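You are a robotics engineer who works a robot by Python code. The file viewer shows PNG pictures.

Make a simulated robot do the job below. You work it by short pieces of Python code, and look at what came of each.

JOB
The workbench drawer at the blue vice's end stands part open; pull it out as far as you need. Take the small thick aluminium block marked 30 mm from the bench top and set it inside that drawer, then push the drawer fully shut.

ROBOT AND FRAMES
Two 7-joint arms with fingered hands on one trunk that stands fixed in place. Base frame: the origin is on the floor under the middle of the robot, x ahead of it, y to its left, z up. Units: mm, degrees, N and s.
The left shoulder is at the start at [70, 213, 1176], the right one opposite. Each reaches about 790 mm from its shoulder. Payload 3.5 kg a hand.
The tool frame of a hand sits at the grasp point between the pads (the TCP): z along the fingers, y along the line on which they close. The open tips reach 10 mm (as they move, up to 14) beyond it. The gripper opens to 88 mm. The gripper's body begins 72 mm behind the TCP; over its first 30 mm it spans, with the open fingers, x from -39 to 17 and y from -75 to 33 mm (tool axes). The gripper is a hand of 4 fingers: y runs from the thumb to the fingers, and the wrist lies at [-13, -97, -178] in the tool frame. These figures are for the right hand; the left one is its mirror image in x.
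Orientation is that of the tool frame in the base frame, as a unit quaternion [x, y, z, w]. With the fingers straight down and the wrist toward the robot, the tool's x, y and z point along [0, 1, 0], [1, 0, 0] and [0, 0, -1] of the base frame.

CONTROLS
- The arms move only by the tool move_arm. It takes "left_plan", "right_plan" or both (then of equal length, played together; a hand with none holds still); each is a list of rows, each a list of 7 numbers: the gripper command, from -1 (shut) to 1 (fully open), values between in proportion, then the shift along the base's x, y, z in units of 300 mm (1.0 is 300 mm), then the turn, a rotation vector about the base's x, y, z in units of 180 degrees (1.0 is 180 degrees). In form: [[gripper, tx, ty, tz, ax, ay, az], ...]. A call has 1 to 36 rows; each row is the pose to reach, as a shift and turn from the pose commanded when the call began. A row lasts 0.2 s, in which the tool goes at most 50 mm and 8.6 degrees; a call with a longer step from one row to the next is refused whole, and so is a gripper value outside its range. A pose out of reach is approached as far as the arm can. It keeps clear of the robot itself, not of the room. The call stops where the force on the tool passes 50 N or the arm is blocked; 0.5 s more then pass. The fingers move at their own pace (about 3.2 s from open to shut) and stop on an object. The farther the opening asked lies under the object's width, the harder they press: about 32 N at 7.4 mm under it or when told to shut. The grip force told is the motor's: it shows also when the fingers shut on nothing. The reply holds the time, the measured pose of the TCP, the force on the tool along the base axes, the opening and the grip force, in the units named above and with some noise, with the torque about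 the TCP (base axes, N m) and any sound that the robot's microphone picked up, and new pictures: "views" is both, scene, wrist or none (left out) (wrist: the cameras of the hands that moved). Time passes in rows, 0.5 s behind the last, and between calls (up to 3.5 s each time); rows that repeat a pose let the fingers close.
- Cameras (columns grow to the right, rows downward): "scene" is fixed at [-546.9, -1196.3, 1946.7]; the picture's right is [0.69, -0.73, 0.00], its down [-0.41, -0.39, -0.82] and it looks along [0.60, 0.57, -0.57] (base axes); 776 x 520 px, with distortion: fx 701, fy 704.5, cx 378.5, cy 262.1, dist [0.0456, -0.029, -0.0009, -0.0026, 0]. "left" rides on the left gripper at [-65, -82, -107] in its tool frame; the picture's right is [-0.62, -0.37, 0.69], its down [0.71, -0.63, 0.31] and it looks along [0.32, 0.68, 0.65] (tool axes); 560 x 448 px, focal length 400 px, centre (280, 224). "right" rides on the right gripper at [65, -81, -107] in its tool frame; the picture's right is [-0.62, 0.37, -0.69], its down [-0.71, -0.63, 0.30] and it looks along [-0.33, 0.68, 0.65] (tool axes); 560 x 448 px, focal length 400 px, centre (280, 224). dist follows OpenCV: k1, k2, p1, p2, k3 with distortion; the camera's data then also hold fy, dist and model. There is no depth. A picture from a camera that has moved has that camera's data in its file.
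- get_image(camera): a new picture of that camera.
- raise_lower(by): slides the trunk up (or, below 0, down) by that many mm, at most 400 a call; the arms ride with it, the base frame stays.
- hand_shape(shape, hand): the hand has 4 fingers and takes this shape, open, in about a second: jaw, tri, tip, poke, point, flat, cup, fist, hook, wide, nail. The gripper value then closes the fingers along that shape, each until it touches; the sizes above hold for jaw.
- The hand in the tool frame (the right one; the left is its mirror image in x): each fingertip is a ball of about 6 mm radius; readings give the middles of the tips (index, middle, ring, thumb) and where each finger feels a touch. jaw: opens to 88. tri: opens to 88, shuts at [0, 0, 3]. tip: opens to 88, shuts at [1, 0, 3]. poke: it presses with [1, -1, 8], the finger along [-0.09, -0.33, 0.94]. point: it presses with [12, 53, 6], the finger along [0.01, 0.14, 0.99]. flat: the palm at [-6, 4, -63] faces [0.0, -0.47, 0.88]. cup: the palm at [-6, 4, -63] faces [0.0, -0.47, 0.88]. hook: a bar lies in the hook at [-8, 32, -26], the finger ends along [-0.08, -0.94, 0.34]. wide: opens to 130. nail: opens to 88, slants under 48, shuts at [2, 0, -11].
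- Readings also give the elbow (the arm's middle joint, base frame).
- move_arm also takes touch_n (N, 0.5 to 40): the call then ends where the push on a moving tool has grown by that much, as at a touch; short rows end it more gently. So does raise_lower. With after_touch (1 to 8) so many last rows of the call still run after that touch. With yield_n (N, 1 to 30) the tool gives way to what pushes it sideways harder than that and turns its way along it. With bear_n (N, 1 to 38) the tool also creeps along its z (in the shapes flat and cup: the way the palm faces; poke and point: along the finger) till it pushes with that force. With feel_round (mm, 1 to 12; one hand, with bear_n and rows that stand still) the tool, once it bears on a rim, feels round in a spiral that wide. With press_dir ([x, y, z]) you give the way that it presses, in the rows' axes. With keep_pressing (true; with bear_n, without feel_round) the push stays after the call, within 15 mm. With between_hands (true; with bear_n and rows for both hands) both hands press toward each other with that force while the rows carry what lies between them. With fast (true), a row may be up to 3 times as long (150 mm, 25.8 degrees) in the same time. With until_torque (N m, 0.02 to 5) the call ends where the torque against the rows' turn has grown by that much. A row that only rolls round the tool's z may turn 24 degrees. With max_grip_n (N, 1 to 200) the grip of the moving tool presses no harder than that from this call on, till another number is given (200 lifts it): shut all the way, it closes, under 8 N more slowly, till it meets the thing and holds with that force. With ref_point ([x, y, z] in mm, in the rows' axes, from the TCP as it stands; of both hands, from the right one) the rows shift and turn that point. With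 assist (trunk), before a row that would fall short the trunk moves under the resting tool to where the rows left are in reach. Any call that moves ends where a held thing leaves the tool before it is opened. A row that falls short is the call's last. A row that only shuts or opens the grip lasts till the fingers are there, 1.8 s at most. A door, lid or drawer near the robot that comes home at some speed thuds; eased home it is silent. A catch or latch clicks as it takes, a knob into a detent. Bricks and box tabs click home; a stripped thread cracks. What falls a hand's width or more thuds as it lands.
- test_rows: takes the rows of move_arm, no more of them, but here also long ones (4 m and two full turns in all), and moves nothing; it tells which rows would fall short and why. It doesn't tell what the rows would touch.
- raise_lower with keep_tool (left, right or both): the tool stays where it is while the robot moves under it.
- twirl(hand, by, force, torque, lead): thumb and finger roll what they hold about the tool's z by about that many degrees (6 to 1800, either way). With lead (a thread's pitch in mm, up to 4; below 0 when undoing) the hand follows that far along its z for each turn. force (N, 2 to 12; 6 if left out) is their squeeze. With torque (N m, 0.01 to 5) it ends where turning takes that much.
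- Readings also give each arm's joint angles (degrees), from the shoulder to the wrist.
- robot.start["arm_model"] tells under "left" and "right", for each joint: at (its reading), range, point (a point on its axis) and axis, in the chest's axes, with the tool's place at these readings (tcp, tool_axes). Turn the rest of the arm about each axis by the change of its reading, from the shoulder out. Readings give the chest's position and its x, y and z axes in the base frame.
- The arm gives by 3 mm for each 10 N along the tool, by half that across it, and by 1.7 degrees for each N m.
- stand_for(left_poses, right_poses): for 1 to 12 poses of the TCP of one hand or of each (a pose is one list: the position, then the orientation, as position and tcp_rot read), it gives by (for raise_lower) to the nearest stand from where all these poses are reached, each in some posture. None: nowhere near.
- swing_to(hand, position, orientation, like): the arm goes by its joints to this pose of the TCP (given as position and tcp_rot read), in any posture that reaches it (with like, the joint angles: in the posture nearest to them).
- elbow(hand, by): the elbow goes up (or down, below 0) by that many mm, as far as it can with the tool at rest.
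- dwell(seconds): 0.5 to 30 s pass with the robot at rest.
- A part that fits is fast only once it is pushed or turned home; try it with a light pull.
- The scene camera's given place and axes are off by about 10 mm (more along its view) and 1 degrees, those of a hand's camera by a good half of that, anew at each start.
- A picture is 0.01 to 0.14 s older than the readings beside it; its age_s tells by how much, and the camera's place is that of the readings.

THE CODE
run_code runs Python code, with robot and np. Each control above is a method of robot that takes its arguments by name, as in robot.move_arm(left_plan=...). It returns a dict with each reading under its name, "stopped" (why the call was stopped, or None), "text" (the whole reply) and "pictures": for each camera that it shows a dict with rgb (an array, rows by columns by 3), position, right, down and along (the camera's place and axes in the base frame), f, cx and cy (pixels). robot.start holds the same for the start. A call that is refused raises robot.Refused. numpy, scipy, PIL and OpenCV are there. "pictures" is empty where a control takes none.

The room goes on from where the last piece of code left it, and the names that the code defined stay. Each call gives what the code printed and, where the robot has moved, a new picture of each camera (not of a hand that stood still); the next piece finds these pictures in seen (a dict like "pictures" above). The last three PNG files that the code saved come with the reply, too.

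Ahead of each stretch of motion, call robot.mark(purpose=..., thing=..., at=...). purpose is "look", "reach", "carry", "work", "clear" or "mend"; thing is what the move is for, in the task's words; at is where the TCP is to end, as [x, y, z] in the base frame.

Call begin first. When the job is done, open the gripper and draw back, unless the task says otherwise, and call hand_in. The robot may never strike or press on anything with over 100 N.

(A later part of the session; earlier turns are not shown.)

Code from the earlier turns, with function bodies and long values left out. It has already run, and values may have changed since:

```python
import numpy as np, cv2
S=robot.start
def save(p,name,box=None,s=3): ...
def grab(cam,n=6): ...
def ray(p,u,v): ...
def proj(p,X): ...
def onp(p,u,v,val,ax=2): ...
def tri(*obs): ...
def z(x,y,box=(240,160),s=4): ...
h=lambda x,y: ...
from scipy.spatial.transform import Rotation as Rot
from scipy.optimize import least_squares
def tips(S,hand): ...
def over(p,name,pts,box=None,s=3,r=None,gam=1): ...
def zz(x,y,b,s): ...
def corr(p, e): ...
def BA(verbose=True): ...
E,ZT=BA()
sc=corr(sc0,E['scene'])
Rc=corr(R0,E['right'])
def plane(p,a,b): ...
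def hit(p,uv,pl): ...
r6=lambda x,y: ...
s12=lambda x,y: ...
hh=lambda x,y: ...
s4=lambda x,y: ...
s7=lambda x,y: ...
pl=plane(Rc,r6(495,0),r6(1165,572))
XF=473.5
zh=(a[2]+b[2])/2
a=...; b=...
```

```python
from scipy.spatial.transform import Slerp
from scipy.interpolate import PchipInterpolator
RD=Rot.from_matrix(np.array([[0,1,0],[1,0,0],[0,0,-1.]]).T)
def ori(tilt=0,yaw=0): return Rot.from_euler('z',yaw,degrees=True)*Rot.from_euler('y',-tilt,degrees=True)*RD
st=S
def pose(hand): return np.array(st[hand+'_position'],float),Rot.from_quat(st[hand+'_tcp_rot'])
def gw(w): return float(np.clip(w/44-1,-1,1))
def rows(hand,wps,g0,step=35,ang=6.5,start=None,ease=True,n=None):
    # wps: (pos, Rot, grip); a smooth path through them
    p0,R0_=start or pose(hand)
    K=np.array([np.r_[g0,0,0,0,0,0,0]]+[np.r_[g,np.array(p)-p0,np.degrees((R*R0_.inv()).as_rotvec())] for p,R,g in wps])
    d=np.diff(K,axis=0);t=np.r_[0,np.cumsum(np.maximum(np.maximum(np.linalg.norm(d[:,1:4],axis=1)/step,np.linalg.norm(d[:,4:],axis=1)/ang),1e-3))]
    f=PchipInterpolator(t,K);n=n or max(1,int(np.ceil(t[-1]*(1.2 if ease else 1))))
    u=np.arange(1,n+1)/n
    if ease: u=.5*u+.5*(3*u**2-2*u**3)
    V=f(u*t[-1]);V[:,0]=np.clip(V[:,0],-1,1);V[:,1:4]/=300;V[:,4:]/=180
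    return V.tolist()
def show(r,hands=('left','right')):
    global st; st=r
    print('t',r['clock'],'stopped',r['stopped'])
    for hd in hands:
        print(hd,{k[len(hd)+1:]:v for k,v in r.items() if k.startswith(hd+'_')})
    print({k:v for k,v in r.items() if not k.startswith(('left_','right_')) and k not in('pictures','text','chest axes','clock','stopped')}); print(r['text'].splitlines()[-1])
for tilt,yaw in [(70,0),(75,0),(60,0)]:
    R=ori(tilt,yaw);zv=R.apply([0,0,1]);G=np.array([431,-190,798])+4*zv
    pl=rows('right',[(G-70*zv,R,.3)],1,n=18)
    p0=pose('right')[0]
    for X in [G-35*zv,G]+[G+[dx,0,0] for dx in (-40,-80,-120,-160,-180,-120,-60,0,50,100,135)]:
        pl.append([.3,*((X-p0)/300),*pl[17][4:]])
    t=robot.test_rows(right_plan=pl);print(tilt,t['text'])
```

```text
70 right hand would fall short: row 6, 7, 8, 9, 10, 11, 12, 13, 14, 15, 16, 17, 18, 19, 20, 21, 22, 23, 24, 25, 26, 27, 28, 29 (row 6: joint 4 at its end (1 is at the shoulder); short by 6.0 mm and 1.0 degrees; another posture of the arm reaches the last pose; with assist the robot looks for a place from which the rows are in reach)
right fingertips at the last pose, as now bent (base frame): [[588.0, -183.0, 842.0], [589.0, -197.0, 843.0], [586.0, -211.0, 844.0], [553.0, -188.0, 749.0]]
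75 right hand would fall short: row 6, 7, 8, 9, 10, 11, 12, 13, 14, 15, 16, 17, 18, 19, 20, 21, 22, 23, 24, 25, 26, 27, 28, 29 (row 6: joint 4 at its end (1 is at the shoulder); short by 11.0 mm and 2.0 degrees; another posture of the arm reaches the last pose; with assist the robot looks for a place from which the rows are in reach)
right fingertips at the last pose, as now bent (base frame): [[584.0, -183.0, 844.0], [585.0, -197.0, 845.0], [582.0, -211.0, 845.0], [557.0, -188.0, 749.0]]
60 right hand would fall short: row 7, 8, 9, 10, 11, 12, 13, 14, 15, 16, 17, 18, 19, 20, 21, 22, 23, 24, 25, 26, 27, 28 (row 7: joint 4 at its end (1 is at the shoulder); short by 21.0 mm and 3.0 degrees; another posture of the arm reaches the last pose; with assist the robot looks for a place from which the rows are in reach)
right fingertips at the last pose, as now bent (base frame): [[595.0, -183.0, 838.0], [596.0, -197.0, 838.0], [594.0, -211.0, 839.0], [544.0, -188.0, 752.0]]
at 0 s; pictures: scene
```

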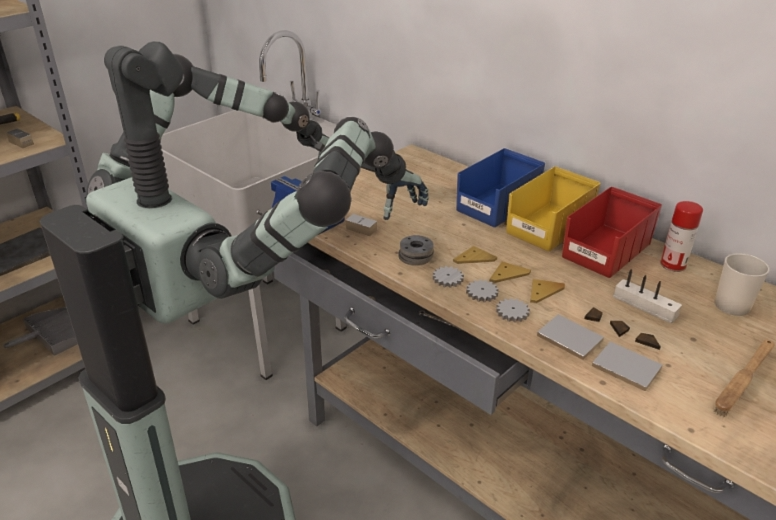

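```python
for tilt,yaw in [(70,0),(75,0),(60,0)]:
  for wy in (-270,-330):
    R=ori(tilt,yaw);zv=R.apply([0,0,1]);G=np.array([431,-190,798])+4*zv
    pl=rows('right',[([455,wy,1000],ori(12),.7),([405,(wy-190)/2,880],ori(40),.4),(G-70*zv,R,.3)],1,n=20)
    p0=pose('right')[0]
    for X in [G-35*zv,G]+[G+[dx,0,0] for dx in (-40,-80,-120,-160,-180,-120,-60,0,50,100,135)]:
        pl.append([.3,*((X-p0)/300),*pl[19][4:]])
    t=robot.test_rows(right_plan=pl);print(tilt,wy,t['text'])
print(t.keys())
```

```text
70 -270 every row is in reach
right fingertips at the last pose, as now bent (base frame): [[588.0, -183.0, 842.0], [589.0, -197.0, 843.0], [586.0, -211.0, 844.0], [553.0, -188.0, 749.0]]
70 -330 right hand would fall short: row 21, 22, 23, 24, 25, 26, 27, 28, 29, 30, 31, 32, 33 (row 21: joint 1, 2 at its end (1 is at the shoulder); short by 13.0 mm and 0.0 degrees; another posture of the arm reaches the last pose; with assist the robot looks for a place from which the rows are in reach)
right fingertips at the last pose, as now bent (base frame): [[588.0, -183.0, 842.0], [589.0, -197.0, 843.0], [586.0, -211.0, 844.0], [553.0, -188.0, 749.0]]
75 -270 every row is in reach
right fingertips at the last pose, as now bent (base frame): [[584.0, -183.0, 844.0], [585.0, -197.0, 845.0], [582.0, -211.0, 845.0], [557.0, -188.0, 749.0]]
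75 -330 right hand would fall short: row 20, 21, 22, 23, 24, 25, 26, 27, 28, 29, 30, 31, 32, 33 (row 20: joint 1, 2, 5 at its end (1 is at the shoulder); short by 5.0 mm and 2.0 degrees; another posture of the arm reaches the last pose; with assist the robot looks for a place from which the rows are in reach)
right fingertips at the last pose, as now bent (base frame): [[584.0, -183.0, 844.0], [585.0, -197.0, 845.0], [582.0, -211.0, 845.0], [557.0, -188.0, 749.0]]
60 -270 every row is in reach
right fingertips at the last pose, as now bent (base frame): [[595.0, -183.0, 838.0], [596.0, -197.0, 838.0], [594.0, -211.0, 839.0], [544.0, -188.0, 752.0]]
60 -330 right hand would fall short: row 22, 30, 31, 32, 33 (row 22: joint 1, 2 at its end (1 is at the shoulder); short by 7.0 mm and 0.0 degrees; another posture of the arm reaches the last pose; with assist the robot looks for a place from which the rows are in reach)
right fingertips at the last pose, as now bent (base frame): [[595.0, -183.0, 838.0], [596.0, -197.0, 838.0], [594.0, -211.0, 839.0], [544.0, -188.0, 752.0]]
dict_keys(['stopped', 'text', 'right hand would fall short', 'right fingertips at the last pose, as now bent (base frame)', 'pictures'])
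at 0 s; pictures: scene
```

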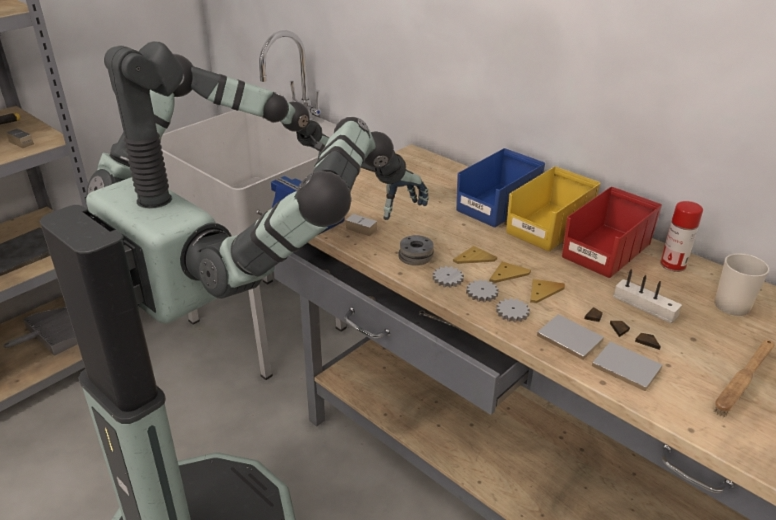

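```python
R=ori(72,0);zv=R.apply([0,0,1]);G=np.array([431,-190,798])+4*zv
for wx in (455,470):
  for wy in (-290,-270,-250,-230,-210):
    pl=rows('right',[([wx,wy,1000],ori(12),.7),([405,(wy-190)/2,880],ori(40),.4),(G-60*zv,R,.2)],1,n=20)
    p0=pose('right')[0]
    for X in [G-35*zv,G]+[G+[dx,0,0] for dx in (-40,-80,-120,-160,-180,-120,-60,0,50,100,135)]:
        pl.append([.3,*((X-p0)/300),*pl[19][4:]])
    t=robot.test_rows(right_plan=pl);print(wx,wy,t['text'].splitlines()[0])
```

```text
455 -290 every row is in reach
455 -270 right hand would fall short: row 11 (row 11: joint 4 at its end (1 is at the shoulder); short by 29.0 mm and 7.0 degrees; another posture of the arm reaches the last pose; with assist the robot looks for a place from which the rows are in reach)
455 -250 right hand would fall short: row 10, 11, 12, 13, 14, 15, 16, 17, 18, 19 (row 10: joint 4 at its end (1 is at the shoulder); short by 21.0 mm and 4.0 degrees; another posture of the arm reaches the last pose; with assist the robot looks for a place from which the rows are in reach)
455 -230 right hand would fall short: row 10, 11, 12, 13, 14, 15, 16, 17, 18, 19, 20, 21, 22 (row 10: joint 4 at its end (1 is at the shoulder); short by 21.0 mm and 4.0 degrees; another posture of the arm reaches the last pose; with assist the robot looks for a place from which the rows are in reach)
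455 -210 right hand would fall short: row 10, 11, 12, 13, 14, 15, 16, 17, 18, 19, 20, 21, 22, 23, 24, 25, 26, 27, 28, 29, 30, 31, 32 (row 10: joint 4 at its end (1 is at the shoulder); short by 21.0 mm and 4.0 degrees; another posture of the arm reaches the last pose; with assist the robot looks for a place from which the rows are in reach)
470 -290 every row is in reach
470 -270 every row is in reach
470 -250 right hand would fall short: row 11, 12, 13 (row 11: joint 4 at its end (1 is at the shoulder); short by 29.0 mm and 6.0 degrees; another posture of the arm reaches the last pose; with assist the robot looks for a place from which the rows are in reach)
470 -230 right hand would fall short: row 11, 12, 13, 14, 15, 16 (row 11: joint 4 at its end (1 is at the shoulder); short by 29.0 mm and 6.0 degrees; another posture of the arm reaches the last pose; with assist the robot looks for a place from which the rows are in reach)
470 -210 right hand would fall short: row 14, 15, 16, 17, 18, 19, 20, 21, 22, 23, 24, 25, 26, 27, 28, 29, 30, 31, 32 (row 14: joint 6 at its end (1 is at the shoulder); short by 17.0 mm and 6.0 degrees; another posture of the arm reaches the last pose; with assist the robot looks for a place from which the rows are in reach)
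at 0 s; pictures: scene
```

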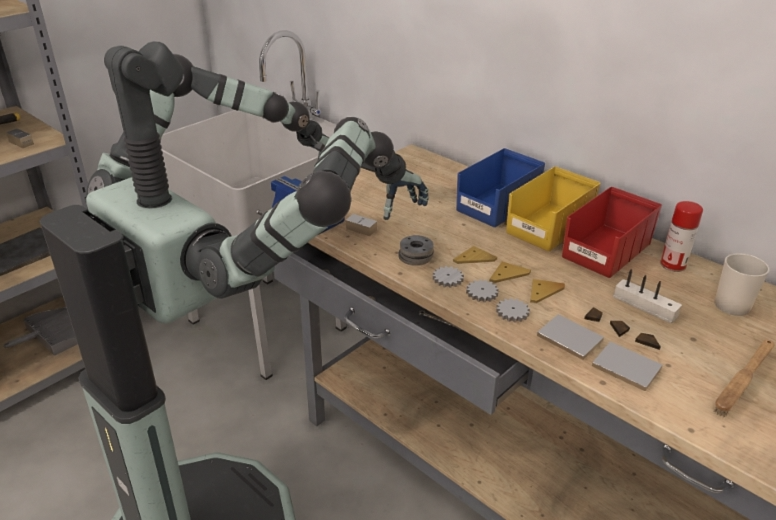

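```python
AM=S['arm_model']
def fk(hand,q,r=None):
    r=r or st;m=AM[hand];Rm=np.eye(3);t=np.zeros(3);pts=[]
    for i in range(7):
        p=np.array(m['point'][i]);a=np.array(m['axis'][i]);a=a/np.linalg.norm(a)
        pts.append(Rm@p+t)
        Ri=Rot.from_rotvec(a*np.radians(q[i]-m['at'][i])).as_matrix()
        t=t+Rm@(p-Ri@p);Rm=Rm@Ri
    C=np.array(r['chest axes']).T;c=np.array(r['chest position'])
    return C@(Rm@np.array(m['tcp'])+t)+c,Rot.from_matrix(C@Rm@np.array(m['tool_axes']).T),np.array(pts)@C.T+c
def ik(hand,P,R,q0,w=0.02):
    lo,hi=np.array(AM[hand]['range']).T
    def f(q):
        p,Q,_=fk(hand,q);return np.r_[p-P,np.degrees((Q*R.inv()).as_rotvec())*5,w*(q-q0)]
    s=least_squares(f,np.clip(q0,lo+1,hi-1),bounds=(lo,hi));return s.x,np.linalg.norm(s.fun[:6])
np.set_printoptions(suppress=True,precision=1,linewidth=160)
q0=np.array(S['right_joint angles']);print(fk('right',q0)[0])
for seed in ([-20,30,0,90,0,0,0],[-20,50,0,100,0,30,0],[0,60,-20,100,0,-30,0],[170,120,120,100,0,0,0]):
    q=np.array(seed,float);print('seed',seed)
    for X in (G-60*zv,G,G+[-160,0,0],G+[130,0,0]):
        q,e=ik('right',X,R,q);print(q,round(e,1),fk('right',q)[2][3])
    q1,e=ik('right',G-60*zv,R,np.array(seed,float))
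    print([fk('right',q0+(q1-q0)*u)[0].round() for u in np.linspace(0,1,9)])
```

```text
[ 474.8 -294.8 1173.5]
seed [-20, 30, 0, 90, 0, 0, 0]
[  16.1   11.9  147.    13.2   84.  -115.   101.1] 110.8 [ 173.9 -258.2  901.7]
[  24.8    9.4  147.     2.    84.  -115.   104.6] 80.3 [ 214.9 -245.5  919.1]
[ -10.8   17.9  147.    45.6   84.  -115.    86.6] 103.2 [  40.  -288.2  890.3]
[  32.2    9.8  147.     2.    84.  -115.   104.7] 111.5 [ 246.3 -247.5  939.9]
[array([ 475., -295., 1174.]), array([ 492., -225., 1146.]), array([ 498., -148., 1118.]), array([ 498.,  -81., 1095.]), array([ 503.,  -39., 1075.]), array([ 516.,  -30., 1041.]), array([527., -58., 974.]), array([ 503., -114.,  865.]), array([ 407., -186.,  735.])]
seed [-20, 50, 0, 100, 0, 30, 0]
[  16.1   11.9  147.    13.2   84.  -115.   101.1] 110.8 [ 173.9 -258.2  901.7]
[  24.8    9.4  147.     2.    84.  -115.   104.6] 80.3 [ 214.9 -245.5  919.1]
[ -10.8   17.9  147.    45.6   84.  -115.    86.6] 103.2 [  40.  -288.2  890.3]
[  32.2    9.8  147.     2.    84.  -115.   104.7] 111.5 [ 246.3 -247.5  939.9]
[array([ 475., -295., 1174.]), array([ 492., -225., 1146.]), array([ 498., -148., 1118.]), array([ 498.,  -81., 1095.]), array([ 503.,  -39., 1075.]), array([ 516.,  -30., 1041.]), array([527., -58., 974.]), array([ 503., -114.,  865.]), array([ 407., -186.,  735.])]
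seed [0, 60, -20, 100, 0, -30, 0]
[  16.1   11.9  147.    13.2   84.  -115.   101.2] 110.8 [ 173.9 -258.2  901.7]
[  24.8    9.4  147.     2.    84.  -115.   104.6] 80.3 [ 214.9 -245.5  919.1]
[ -10.8   17.9  147.    45.6   84.  -115.    86.6] 103.2 [  40.  -288.2  890.3]
[  32.2    9.8  147.     2.    84.  -115.   104.7] 111.5 [ 246.3 -247.5  939.9]
[array([ 475., -295., 1174.]), array([ 492., -225., 1146.]), array([ 498., -148., 1118.]), array([ 498.,  -81., 1095.]), array([ 503.,  -39., 1075.]), array([ 516.,  -30., 1041.]), array([527., -58., 974.]), array([ 503., -114.,  865.]), array([ 407., -186.,  735.])]
seed [170, 120, 120, 100, 0, 0, 0]
[ 170.   147.   -65.1   94.2  -79.9  -23.3 -148. ] 1.0 [  36.1 -351.4  915.6]
[ 170.   147.   -53.4   93.6  -65.   -21.9 -148.4] 27.2 [  41.4 -353.9  916.4]
[ 153.7  147.   -62.1   95.9  -84.   -36.1 -146.1] 13.4 [ -34.1 -351.9  935.2]
[ 170.   147.   -32.1   97.7  -37.3  -15.8 -152.1] 98.0 [  49.3 -360.5  919.3]
[array([ 475., -295., 1174.]), array([ 496., -317., 1125.]), array([ 509., -333., 1074.]), array([ 514., -341., 1018.]), array([ 509., -337.,  960.]), array([ 492., -320.,  905.]), array([ 463., -287.,  858.]), array([ 425., -242.,  827.]), array([ 378., -190.,  816.])]
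at 0 s; pictures: none, as the robot has not moved
```

```python
rng=np.random.default_rng(0);lo,hi=np.array(AM['right']['range']).T
def sols(hand,X,R,n=40):
    out=[]
    for i in range(n):
        q,e=ik(hand,X,R,rng.uniform(lo,hi),w=.003)
        if e<1: out.append(q)
    out.sort(key=lambda q:-np.min(np.minimum(q-lo,hi-q)))
    return out
for X in (G,G+[-160,0,0],G+[130,0,0]):
    print(X)
    for q in sols('right',X,R)[:8]: print(q,fk('right',q)[2][3],fk('right',q)[2][5])
print(fk('right',[0,0,0,90,0,0,0])[0],fk('right',[0,0,0,90,0,0,0])[1].as_matrix(),fk('right',[0,0,0,90,0,0,0])[2])
```

```text
[ 434.8 -190.   796.8]
[  -5.4   26.7  123.2   83.6  -70.8  -24.  -144.6] [  59.2 -323.7  900.7] [ 235.7 -202.6  759.7]
[  -5.    26.9  122.4   83.4  -71.5  -23.5 -144.2] [  60.9 -324.4  901. ] [ 235.7 -202.6  759.7]
[  -0.4   28.6  113.9   81.3  -78.4  -18.9 -141.1] [  79.2 -330.6  903.6] [ 235.7 -202.6  759.7]
[   0.7   28.9  111.8   80.8  -80.   -17.8 -140.5] [  83.5 -331.7  904.3] [ 235.7 -202.6  759.7]
[ -16.9   18.4  146.9   89.   -46.4  -34.5 -156.9] [   9.8 -290.7  895.7] [ 235.7 -202.6  759.7]
[   3.7   29.6  106.2   79.5  -84.   -14.6 -138.8] [  95.2 -334.1  906.2] [ 235.7 -202.6  759.7]
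[ -16.9   18.3  147.    89.1  -46.3  -34.5 -156.9] [   9.6 -290.5  895.7] [ 235.7 -202.6  759.7]
[   3.7   29.6  106.2   79.5  -84.   -14.6 -138.8] [  95.2 -334.1  906.2] [ 235.7 -202.6  759.7]
[ 274.8 -190.   796.8]
[ -27.2   28.5  121.2   91.6  -84.   -39.2 -143.9] [ -41.1 -331.8  927.6] [  75.7 -202.6  759.7]
[ -39.9  -23.  -144.8   96.6   60.8  -49.1  150. ] [ -90.6 -112.6  946.9] [  75.7 -202.6  759.7]
[ -39.9  -23.  -144.8   96.6   60.8  -49.1  150. ] [ -90.6 -112.6  946.9] [  75.7 -202.6  759.7]
[ -40.9  -22.  -147.    97.1   57.9  -50.   151.3] [ -95.2 -116.7  948.4] [  75.7 -202.6  759.7]
[ -27.2   28.5  121.2   91.6  -84.   -39.2 -143.9] [ -41.1 -331.8  927.6] [  75.7 -202.6  759.7]
[ -27.2   28.5  121.2   91.6  -84.   -39.2 -143.9] [ -41.1 -331.8  927.6] [  75.7 -202.6  759.7]
[ -39.9  -23.  -144.8   96.6   60.8  -49.1  150. ] [ -90.6 -112.6  946.9] [  75.7 -202.6  759.7]
[ 564.8 -190.   796.8]
[ 71.3  -0.2   2.8  71.9   4.6 109.6   2. ] [ 339.9 -210.3 1053.6] [ 365.7 -202.6  759.6]
[  24.2   19.8   98.9   50.4  -78.6   -3.  -121.3] [ 191.3 -285.6  915.1] [ 365.7 -202.6  759.6]
[ 71.    0.7   5.8  71.5  12.3 109.7   7.4] [ 339.4 -213.2 1052.4] [ 365.7 -202.6  759.6]
[ 71.   -2.4  -4.9  71.4 -14.4 109.8 -11.2] [ 339.1 -203.  1052.1] [ 365.7 -202.6  759.6]
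[ 70.5  -3.1  -7.5  70.7 -21.  110.  -15.8] [ 338.1 -200.6 1050. ] [ 365.7 -202.6  759.6]
[ 70.2  -3.4  -8.7  70.3 -24.  110.1 -18. ] [ 337.5 -199.6 1048.9] [ 365.7 -202.6  759.6]
[ 69.7   2.3  12.2  69.7  28.3 110.3  18.7] [ 336.6 -218.5 1046.5] [ 365.7 -202.6  759.6]
[ 64.    4.1  24.5  60.8  59.8 113.1  42.5] [ 323.5 -222.1 1022.6] [ 365.7 -202.7  759.6]
[-453.7 -199.7  881.2] [[ 0.  -0.6 -0.8]
 [ 1.   0.   0. ]
 [-0.  -0.8  0.6]] [[  69.6 -145.1 1175.5]
 [  69.6 -212.6 1175.5]
 [  69.6 -212.6 1087. ]
 [  40.7 -212.6  880.4]
 [-180.9 -212.5  851.4]
 [-253.3 -212.4  851.5]
 [-308.3 -212.4  851.5]]
at 0 s; pictures: none, as the robot has not moved
```

```python
BAR=np.array([431,-190,798.])
def hp(x,t,yaw=0):
    R=ori(t,yaw);return np.array([x,BAR[1],BAR[2]])+3*R.apply([0,0,1]),R
def rel(hand,P,R,g):
    p0,R0_=pose(hand);return [g,*((np.array(P)-p0)/300),*((R*R0_.inv()).as_rotvec()/np.pi)]
for t0,t1,t2 in [(15,15,62),(20,20,62),(25,25,62),(30,30,62),(25,15,62),(20,20,68)]:
    G,R=hp(431,t0);zv=R.apply([0,0,1])
    pl=rows('right',[(G-90*zv,R,0)],1,n=12)
    seq=[(G-45*zv,R),(G,R)]+[hp(431-140*u,t0+(t1-t0)*u) for u in (.25,.5,.75,1)]+[hp(x,np.interp(x,[291,330,520],[t1,t1,t2])) for x in np.linspace(291,565,12)[1:]]
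    pl+=[rel('right',*s,0) for s in seq]
    t=robot.test_rows(right_plan=pl);print(t0,t1,t2,t['text'].splitlines()[0])
    if t0==20 and t2==62:
        q=q0.copy();p0,R0_=pose('right')
        for r in pl:
            q,e=ik('right',p0+300*np.array(r[1:4]),Rot.from_rotvec(np.pi*np.array(r[4:]))*R0_,q);print((p0+300*np.array(r[1:4])),q,round(e,1),fk('right',q)[2][3])
```

```text
15 15 62 right hand would fall short: row 9, 10 (row 9: joint 4 at its end (1 is at the shoulder); short by 30.0 mm and 2.0 degrees; another posture of the arm reaches the last pose; with assist the robot looks for a place from which the rows are in reach)
20 20 62 right hand would fall short: row 7, 8, 9, 10, 11, 12, 13 (row 7: joint 4 at its end (1 is at the shoulder); short by 12.0 mm and 1.0 degrees; another posture of the arm reaches the last pose; with assist the robot looks for a place from which the rows are in reach)
[ 474.  -291.  1157.9] [167.8  48.6  34.1 114.6  58.3 -13.4 -32.8] 0.0 [ 136.9 -423.2 1373.2]
[ 468.8 -283.7 1137.7] [167.3  50.5  33.7 119.9  57.2  -8.2 -29.8] 0.0 [ 137.1 -430.1 1365.6]
[ 462.4 -274.9 1113.4] [166.1  52.2  33.1 125.8  55.8  -1.7 -26.5] 0.0 [ 139.4 -436.2 1357.5]
[ 455.3 -264.9 1086.1] [163.9  53.3  32.3 131.6  54.2   6.1 -23. ] 0.0 [ 145.4 -440.2 1349.9]
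[ 447.6 -254.3 1056.8] [160.1  53.5  31.4 137.1  52.3  15.2 -19.5] 0.0 [ 156.5 -441.1 1343.5]
[ 439.6 -243.2 1026.4] [154.5  52.4  30.6 141.6  50.   25.7 -16.1] 0.0 [ 174.4 -437.7 1337.8]
[ 431.7 -232.2  996. ] [147.6  49.3  29.  144.   46.2  36.5 -13.8] 2.9 [ 199.7 -427.4 1333.3]
[ 424.  -221.6  966.6] [140.3  44.   25.6 144.   38.8  46.9 -13.6] 10.0 [ 230.7 -408.9 1328.8]
[ 416.8 -211.6  939.3] [132.5  38.3  22.7 144.   31.8  57.8 -13.3] 11.5 [ 263.4 -386.9 1317.1]
[ 410.5 -202.8  915.1] [125.   33.1  21.4 144.   27.7  68.  -11.7] 8.0 [ 292.3 -365.1 1298.6]
[ 405.2 -195.5  894.9] [118.   33.4  22.2 144.   23.2  76.1 -16.5] 1.6 [ 305.1 -366.  1270.3]
[ 401.2 -190.   879.8] [113.3  29.5  22.3 142.9  23.8  81.1 -12.7] 0.0 [ 321.  -348.6 1254.8]
[ 416.6 -190.   837.5] [108.6  12.3  13.8 134.   21.7  80.9   3.3] 0.0 [ 353.3 -268.7 1241.2]
[ 432.  -190.   795.2] [102.    3.9   8.5 124.6  17.6  79.1   8.5] 0.0 [ 363.9 -228.3 1208.6]
[ 397.  -190.   795.2] [ 98.9   8.6  10.9 129.6  17.3  86.8   3.5] 0.0 [ 363.1 -251.5 1192.8]
[ 362.  -190.   795.2] [ 95.   10.9  11.6 133.8  16.1  94.7   0.3] 0.0 [ 361.9 -262.8 1172.8]
[ 327.  -190.   795.2] [ 90.2  11.7  11.5 137.3  15.1 102.9  -1.4] 0.0 [ 359.8 -267.1 1148. ]
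[ 292.  -190.   795.2] [ 84.3  11.8  11.3 139.8  14.3 111.3  -2.2] 0.0 [ 355.3 -267.7 1118.2]
[ 316.9 -190.   795.2] [ 88.6  11.8  11.5 138.1  14.8 105.3  -1.7] 0.0 [ 358.9 -267.6 1139.9]
[ 342.  -190.   795.2] [ 90.5  11.   11.4 135.1  15.3 102.9  -0.5] 0.0 [ 360.6 -263.6 1149.5]
[ 367.1 -190.   795.3] [ 89.6   9.6  10.9 130.7  15.7 105.1   1.2] 0.0 [ 361.3 -256.7 1145.1]
[ 392.3 -190.   795.5] [ 88.5   8.3  10.5 125.8  15.8 107.    2.5] 0.0 [ 361.5 -250.4 1139.3]
[ 417.4 -190.   795.7] [ 87.1   7.1  10.  120.3  15.8 108.6   3.7] 0.0 [ 361.3 -244.5 1132.4]
[ 442.6 -190.   795.9] [ 85.5   6.    9.5 114.3  15.6 109.9   4.8] 0.0 [ 360.5 -238.9 1124. ]
[ 467.7 -190.   796.1] [ 83.6   4.9   9.  107.6  15.3 110.8   5.7] 0.0 [ 359.  -233.5 1114.1]
[ 492.7 -190.   796.3] [ 81.3   3.9   8.4 100.1  15.  111.3   6.4] 0.0 [ 356.6 -228.4 1102.5]
[ 517.8 -190.   796.5] [ 78.5   2.8   7.8  91.8  14.5 111.3   7.1] 0.0 [ 353.  -223.3 1088.8]
[ 542.7 -190.   796.6] [ 78.3   1.9   7.   86.5  14.3 107.4   7.8] 0.0 [ 352.8 -218.8 1087.5]
[ 567.6 -190.   796.6] [ 78.4   0.9   6.1  81.7  14.1 102.5   8.4] 0.0 [ 352.9 -214.3 1087.8]
25 25 62 right hand would fall short: row 7, 8, 9, 10, 11, 12, 13, 18 (row 7: joint 4 at its end (1 is at the shoulder); short by 34.0 mm and 3.0 degrees; another posture of the arm reaches the last pose; with assist the robot looks for a place from which the rows are in reach)
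30 30 62 right hand would fall short: row 6, 7, 8, 9, 10, 11, 12, 13, 14, 15, 16, 17, 18, 19, 20, 21, 22, 23, 24, 25, 26, 27 (row 6: joint 4 at its end (1 is at the shoulder); short by 19.0 mm and 2.0 degrees; another posture of the arm reaches the last pose; with assist the robot looks for a place from which the rows are in reach)
25 15 62 right hand would fall short: row 7, 8, 9, 10, 11, 12, 13, 18 (row 7: joint 4 at its end (1 is at the shoulder); short by 34.0 mm and 3.0 degrees; another posture of the arm reaches the last pose; with assist the robot looks for a place from which the rows are in reach)
20 20 68 right hand would fall short: row 7, 8, 9, 10, 11, 12, 13, 26, 27 (row 7: joint 4 at its end (1 is at the shoulder); short by 12.0 mm and 1.0 degrees; another posture of the arm reaches the last pose; with assist the robot looks for a place from which the rows are in reach)
at 0 s; pictures: scene
```

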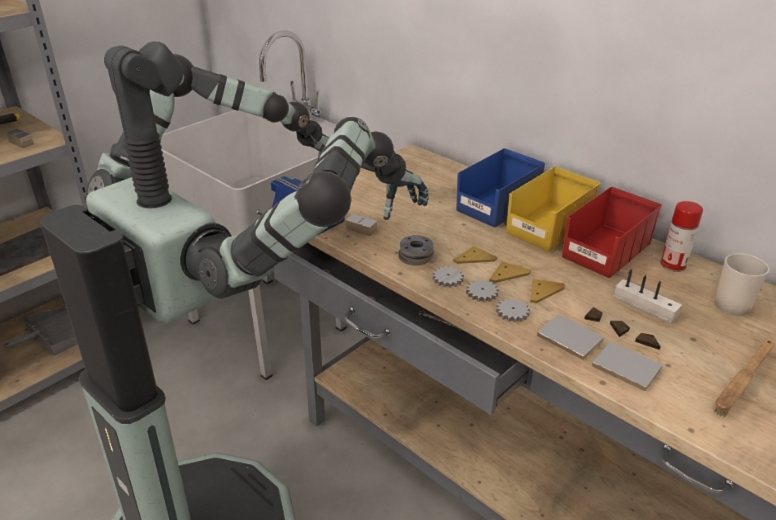

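```python
G,R=hp(431,20);zv=R.apply([0,0,1]);PG=G-45*zv
pl=rows('right',[([452,-240,1010],ori(4),gw(36)),([423,-196,885],ori(14),gw(30)),(PG,R,gw(30))],1,n=16)
seq=[(G,R)]+[hp(431-140*u,20) for u in (.25,.5,.75,1)]+[hp(x,np.interp(x,[291,330,520],[20,20,62])) for x in np.linspace(291,565,12)[1:]]
t=robot.test_rows(right_plan=pl+[rel('right',*s,0) for s in seq]);print(t['text'])
if t['text'].startswith('every'):
    robot.mark(purpose='reach',thing='handle of the workbench drawer',at=PG.tolist())
    show(robot.move_arm(right_plan=pl))
```

```text
every row is in reach
right fingertips at the last pose, as now bent (base frame): [[591.0, -183.0, 839.0], [593.0, -197.0, 839.0], [590.0, -211.0, 841.0], [544.0, -188.0, 752.0]]
t 4.1 stopped None
left {'position': [571.0, 37.9, 1109.4], 'tcp_rot': [0.708, 0.707, 0.0, -0.001], 'wrist_force': [-1.0, -0.8, 0.1], 'wrist_torque': [0.01, 0.03, 0.0], 'grip_width': 87.5, 'finger_force': 0.0, 'shape': 'jaw', 'fingertips': [[-4.5, 49.6, 2.1], [9.6, 49.8, 3.4], [22.9, 49.7, 0.7], [-0.2, -50.3, 1.9]], 'joint angles': [147.9, -3.0, 35.0, 91.3, 33.6, -19.7, 3.9], 'elbow': [244.3, 180.0, 1410.6]}
right {'position': [416.9, -190.3, 840.0], 'tcp_rot': [0.696, 0.697, 0.12, 0.124], 'wrist_force': [-0.2, 0.3, 0.6], 'wrist_torque': [-0.02, -0.01, 0.01], 'grip_width': 31.5, 'finger_force': 0.1, 'shape': 'jaw', 'fingertips': [[5.4, 21.0, 3.2], [-9.5, 20.5, 2.9], [-23.0, 22.0, -0.2], [0.3, -22.5, 2.6]], 'joint angles': [110.1, 2.3, -2.6, 134.9, -22.1, 81.1, -22.4], 'elbow': [355.8, -226.1, 1249.4]}
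{"right joints allow a turn about the tool's z of": [0.0, 0.0], 'trunk travel left (down, up)': [-739.0, 101.0], 'chest position': [4.1, -0.7, 1174.9]}
chest axes: [[1.0, -0.0001, -0.0033], [0.0001, 1.0, 0.0002], [0.0033, -0.0002, 1.0]]
at 4 s; pictures: scene, right
```

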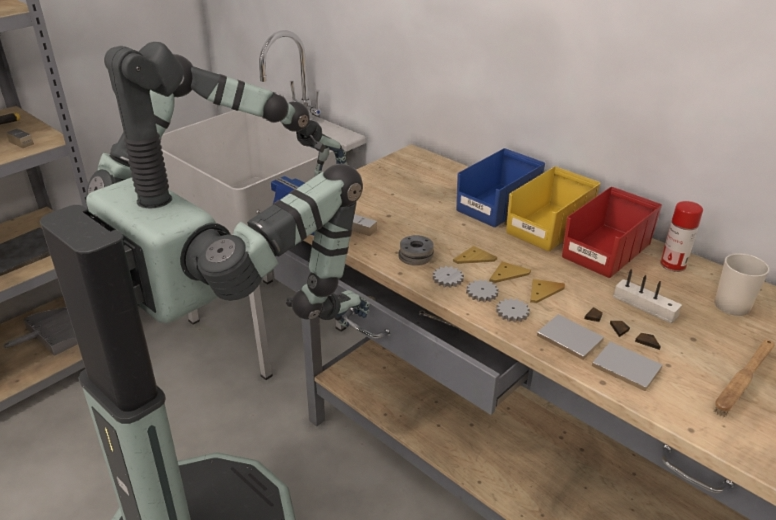

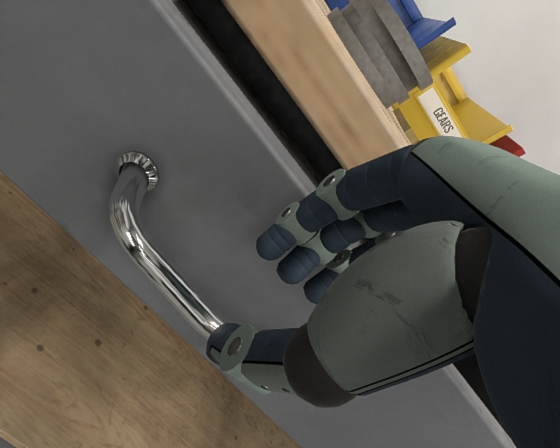

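```python
R1r=grab('right',3);R1=corr(R1r,E['right']);s1r=grab('scene',6);s1=corr(s1r,E['scene'])
print(tri((R1,138,173),(sc,*hh(325,245))))
for uv in [(123,215),(135,245),(160,273),(185,300),(210,325)]: print(onp(R1,*uv,798))
pl_=plane(R1,(160,273),(210,325))
print([hit(sc,hh(*uv),pl_) for uv in [(330,425),(385,465),(470,505)]])
over(R1,'a.png',[[431,y,798] for y in range(-220,-160,10)]+[[473.5,-130.7,798]]+[[473.5,y,856] for y in (-100,-150)]+list(tips(st,'right')),(60,60,400,420),3,5)
over(s1,'b.png',list(tips(st,'right')),(280,265,400,350),9,6,gam=.7)
```

```text
(array([ 469.8, -134.4,  801.1]), [0.8, 0.8])
[ 444.  -143.2  798. ]
[ 436.  -154.9  798. ]
[ 434.3 -170.2  798. ]
[ 433. -186.  798.]
[ 432.6 -202.1  798. ]
[array([ 422.3, -184.4,  807.8]), array([ 420.3, -203. ,  808.7]), array([ 433.6, -215. ,  796.5])]
at 4 s; pictures: a.png, b.png
```

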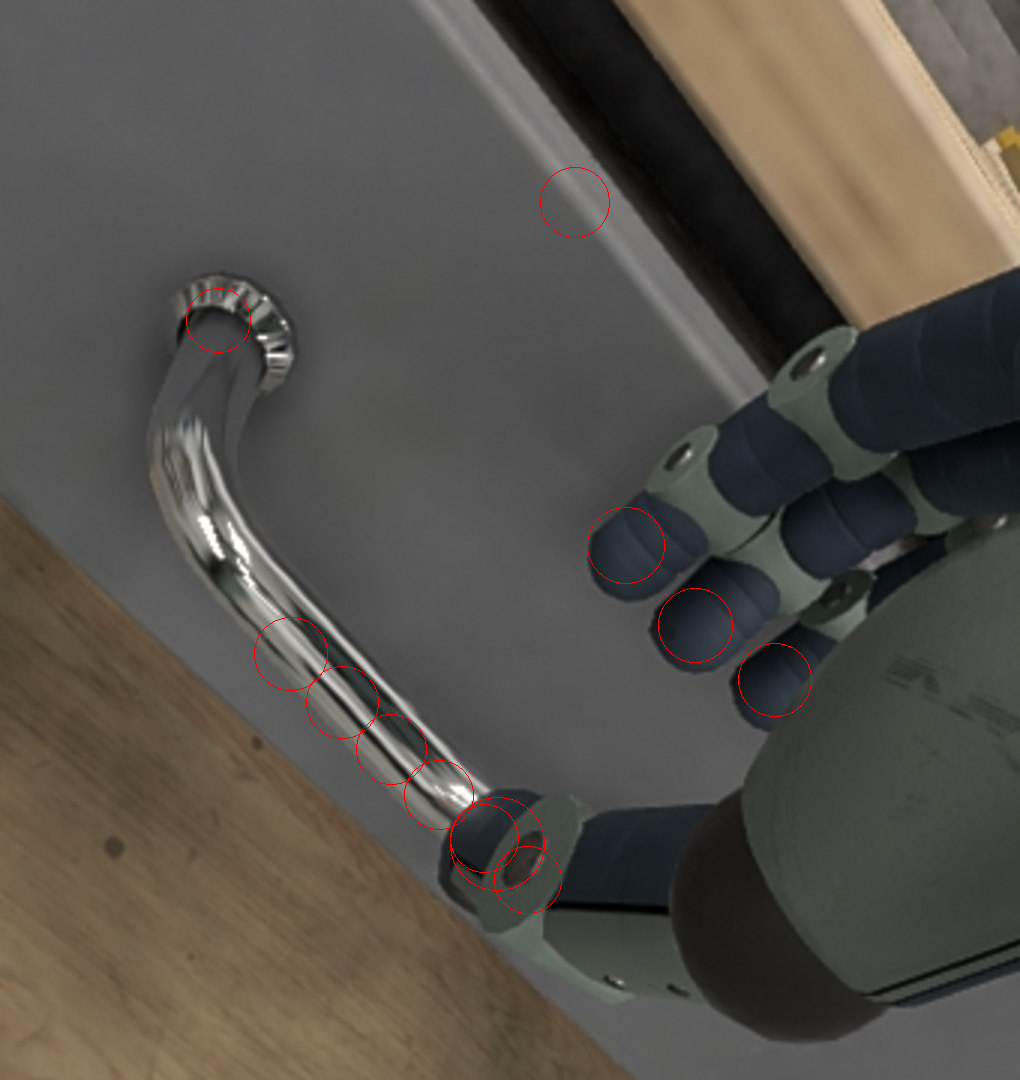

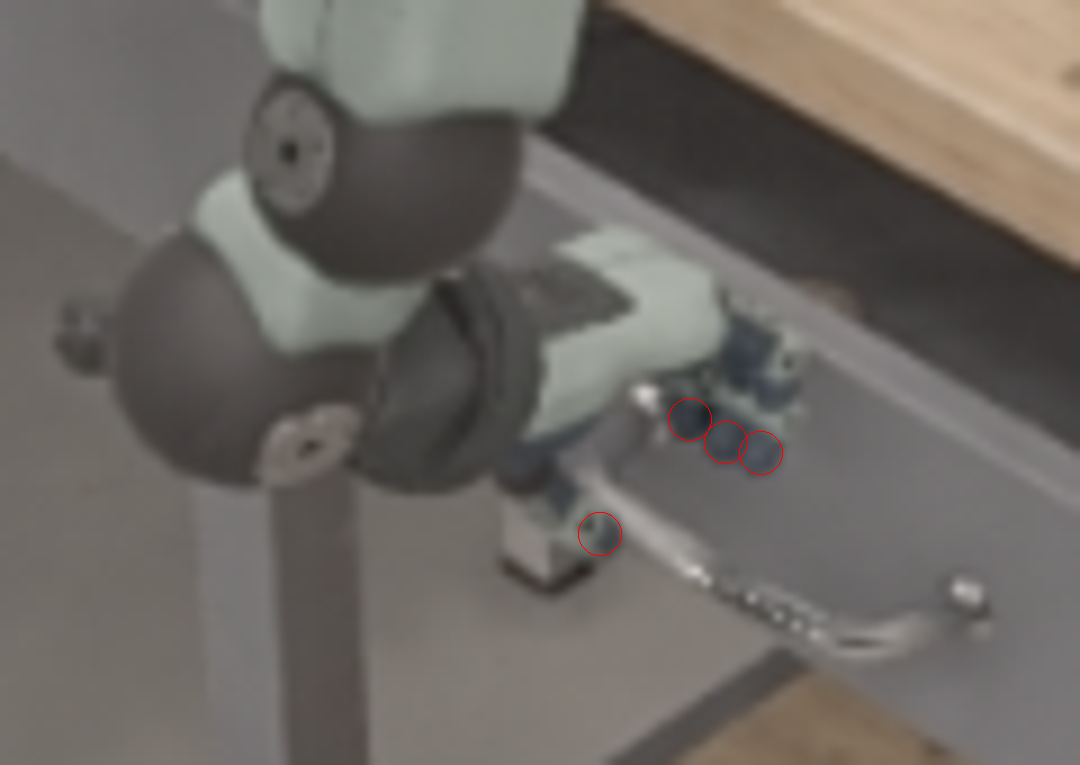

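```python
R=ori(20);G=np.array([432,-190,798.5])
robot.mark(purpose='reach',thing='handle of the workbench drawer',at=G.tolist())
r=robot.move_arm(right_plan=rows('right',[(G,R,gw(30))],gw(30),n=5),touch_n=6);show(r,['right'])
if r['stopped'] is None:
    r=robot.move_arm(right_plan=[[-1,0,0,0,0,0,0]]);show(r,['right'])
```

```text
t 7.0 stopped None
right {'position': [431.9, -187.9, 796.3], 'tcp_rot': [0.696, 0.697, 0.124, 0.121], 'wrist_force': [-0.5, 0.0, 0.5], 'wrist_torque': [-0.01, 0.02, -0.03], 'grip_width': 31.5, 'finger_force': 0.1, 'shape': 'jaw', 'fingertips': [[5.4, 21.0, 3.2], [-9.5, 20.5, 2.9], [-23.0, 22.0, -0.2], [0.3, -22.5, 2.6]], 'joint angles': [102.1, 4.0, -0.7, 125.7, -20.9, 80.1, -22.9], 'elbow': [362.6, -235.1, 1209.1]}
{"right joints allow a turn about the tool's z of": [70.0, 0.0], 'trunk travel left (down, up)': [-739.0, 101.0], 'chest position': [4.1, -1.0, 1174.9]}
chest axes: [[1.0, 0.0, -0.0032], [0.0, 1.0, 0.0005], [0.0032, -0.0005, 1.0]]
t 9.3 stopped None
right {'position': [432.5, -189.1, 792.4], 'tcp_rot': [0.695, 0.698, 0.124, 0.121], 'wrist_force': [1.9, -1.3, -7.7], 'mean force': [1.11, -0.08, -0.82], 'wrist_torque': [0.02, 0.0, 0.1], 'grip_width': 6.5, 'finger_force': 31.8, 'shape': 'jaw', 'fingertips': [[5.0, 9.3, 2.0], [-7.8, 8.1, 2.2], [-22.6, 11.9, -0.7], [0.9, -2.5, 1.0]], 'touch': [[6.2, 9.2, -2.3], [-7.7, 5.6, -0.2], [-22.7, 9.1, -2.2], [1.2, -0.5, -3.1]], 'joint angles': [101.4, 3.6, -1.0, 125.1, -21.0, 80.1, -22.6], 'elbow': [363.2, -229.2, 1204.8]}
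{"right joints allow a turn about the tool's z of": [70.0, 0.0], 'trunk travel left (down, up)': [-739.0, 101.0], 'chest position': [5.9, -1.5, 1173.9]}
chest axes: [[1.0, 0.0, -0.0052], [0.0, 1.0, 0.0014], [0.0052, -0.0014, 1.0]]
at 9 s; pictures: scene, right
```

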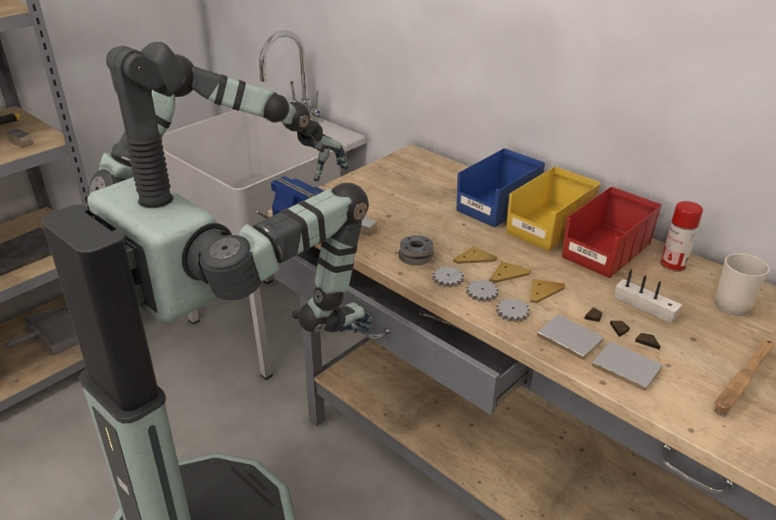

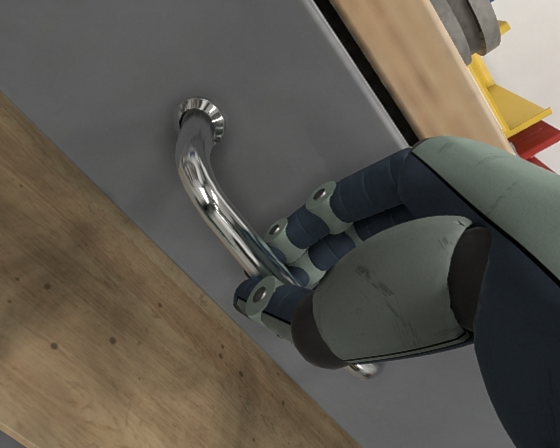

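```python
def line(g,d,n,rv=(0,0,0)):
    u=np.arange(1,n+1)/n;u=.4*u+.6*(3*u**2-2*u**3)
    return [[g,*(np.array(d)*k/300),*(np.array(rv)*k/180)] for k in u]
pl=line(-1,[-130,0,-1.5],10)
t=robot.test_rows(right_plan=pl);print(t['text'])
if t['text'].startswith('every'):
    robot.mark(purpose='work',thing='workbench drawer',at=(pose('right')[0]+[-130,0,0]).tolist())
    r=robot.move_arm(right_plan=pl);show(r)
```

```text
every row is in reach
right fingertips at the last pose, as now bent (base frame): [[310.0, -183.0, 796.0], [309.0, -196.0, 795.0], [312.0, -211.0, 799.0], [298.0, -187.0, 793.0]]
t 11.8 stopped None
left {'position': [571.2, 37.5, 1109.1], 'tcp_rot': [0.708, 0.706, 0.0, -0.001], 'wrist_force': [0.3, 0.0, 0.6], 'wrist_torque': [0.05, 0.01, 0.04], 'grip_width': 87.5, 'finger_force': 0.1, 'shape': 'jaw', 'fingertips': [[-4.5, 49.6, 2.1], [9.6, 49.8, 3.4], [22.9, 49.7, 0.7], [-0.2, -50.3, 1.9]], 'joint angles': [147.8, -3.0, 35.0, 91.6, 33.6, -19.4, 4.0], 'elbow': [250.6, 179.1, 1414.6]}
right {'position': [304.4, -188.0, 791.0], 'tcp_rot': [0.696, 0.697, 0.125, 0.121], 'wrist_force': [2.8, -2.1, -6.4], 'wrist_torque': [0.03, 0.01, 0.09], 'grip_width': 4.7, 'finger_force': 31.9, 'shape': 'jaw', 'fingertips': [[5.3, 7.7, 1.5], [-9.3, 6.1, 2.0], [-23.0, 11.0, -1.0], [0.7, -2.0, 0.4]], 'touch': [[4.6, 9.0, -3.2], [-9.4, 6.6, -1.9], [-22.6, 8.5, -3.6], [1.0, -1.1, -3.7]], 'joint angles': [85.7, -10.3, -6.3, 138.2, -17.0, 109.4, -5.5], 'elbow': [359.3, -163.3, 1127.1]}
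{"right joints allow a turn about the tool's z of": [30.0, -50.0], 'trunk travel left (down, up)': [-739.0, 101.0], 'chest position': [5.0, -3.5, 1176.9]}
chest axes: [[1.0, -0.0001, -0.0043], [0.0001, 1.0, 0.0011], [0.0043, -0.0011, 1.0]]
at 12 s; pictures: scene, right
```

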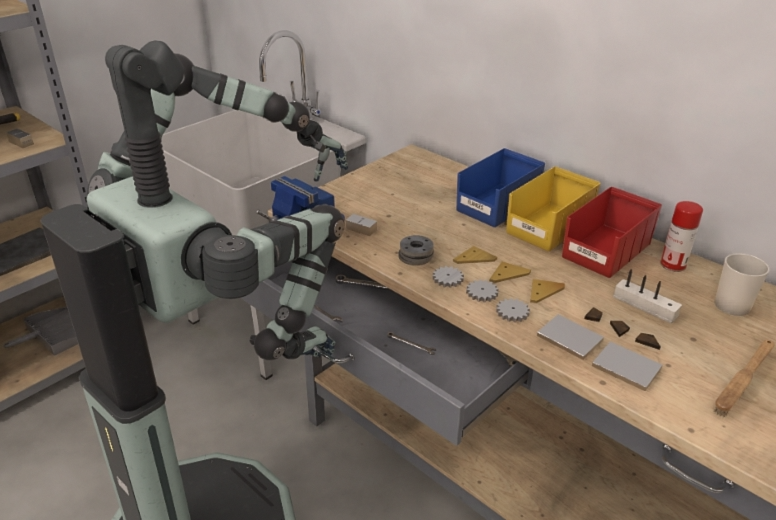

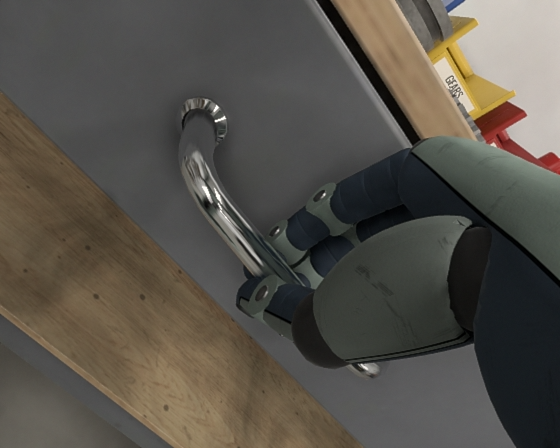

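```python
s2=corr(grab('scene',8),E['scene']);L2=corr(grab('left',3),E['left'])
over(s2,'a.png',[],(240,170,480,390),5,gam=.55)
over(L2,'b.png',[],None,2,gam=.7)
for uv in [(340,278),(385,288),(390,336),(434,352),(338,319)]: print(onp(s2,*uv,755))
for uv in [(784,592),(898,426),(823,388),(721,543)]: print(onp(L2,*h(*uv),930))
print('vice base',[onp(L2,*h(*uv),912).round() for uv in [(690,605),(735,612),(885,850),(650,655)]])
```

```text
[593.6  40.8 755. ]
[648.5 -88.6 755. ]
[ 503.4 -242.4  755. ]
[ 534.9 -366.3  755. ]
[458.3 -92.3 755. ]
[636.2  52.6 930. ]
[654.2 -23.  930. ]
[691.2 -13.9 930. ]
[672.7  62.  930. ]
vice base [array([672.,  98., 912.]), array([654.,  81., 912.]), array([549.,  85., 912.]), array([668., 129., 912.])]
at 12 s; pictures: a.png, b.png
```

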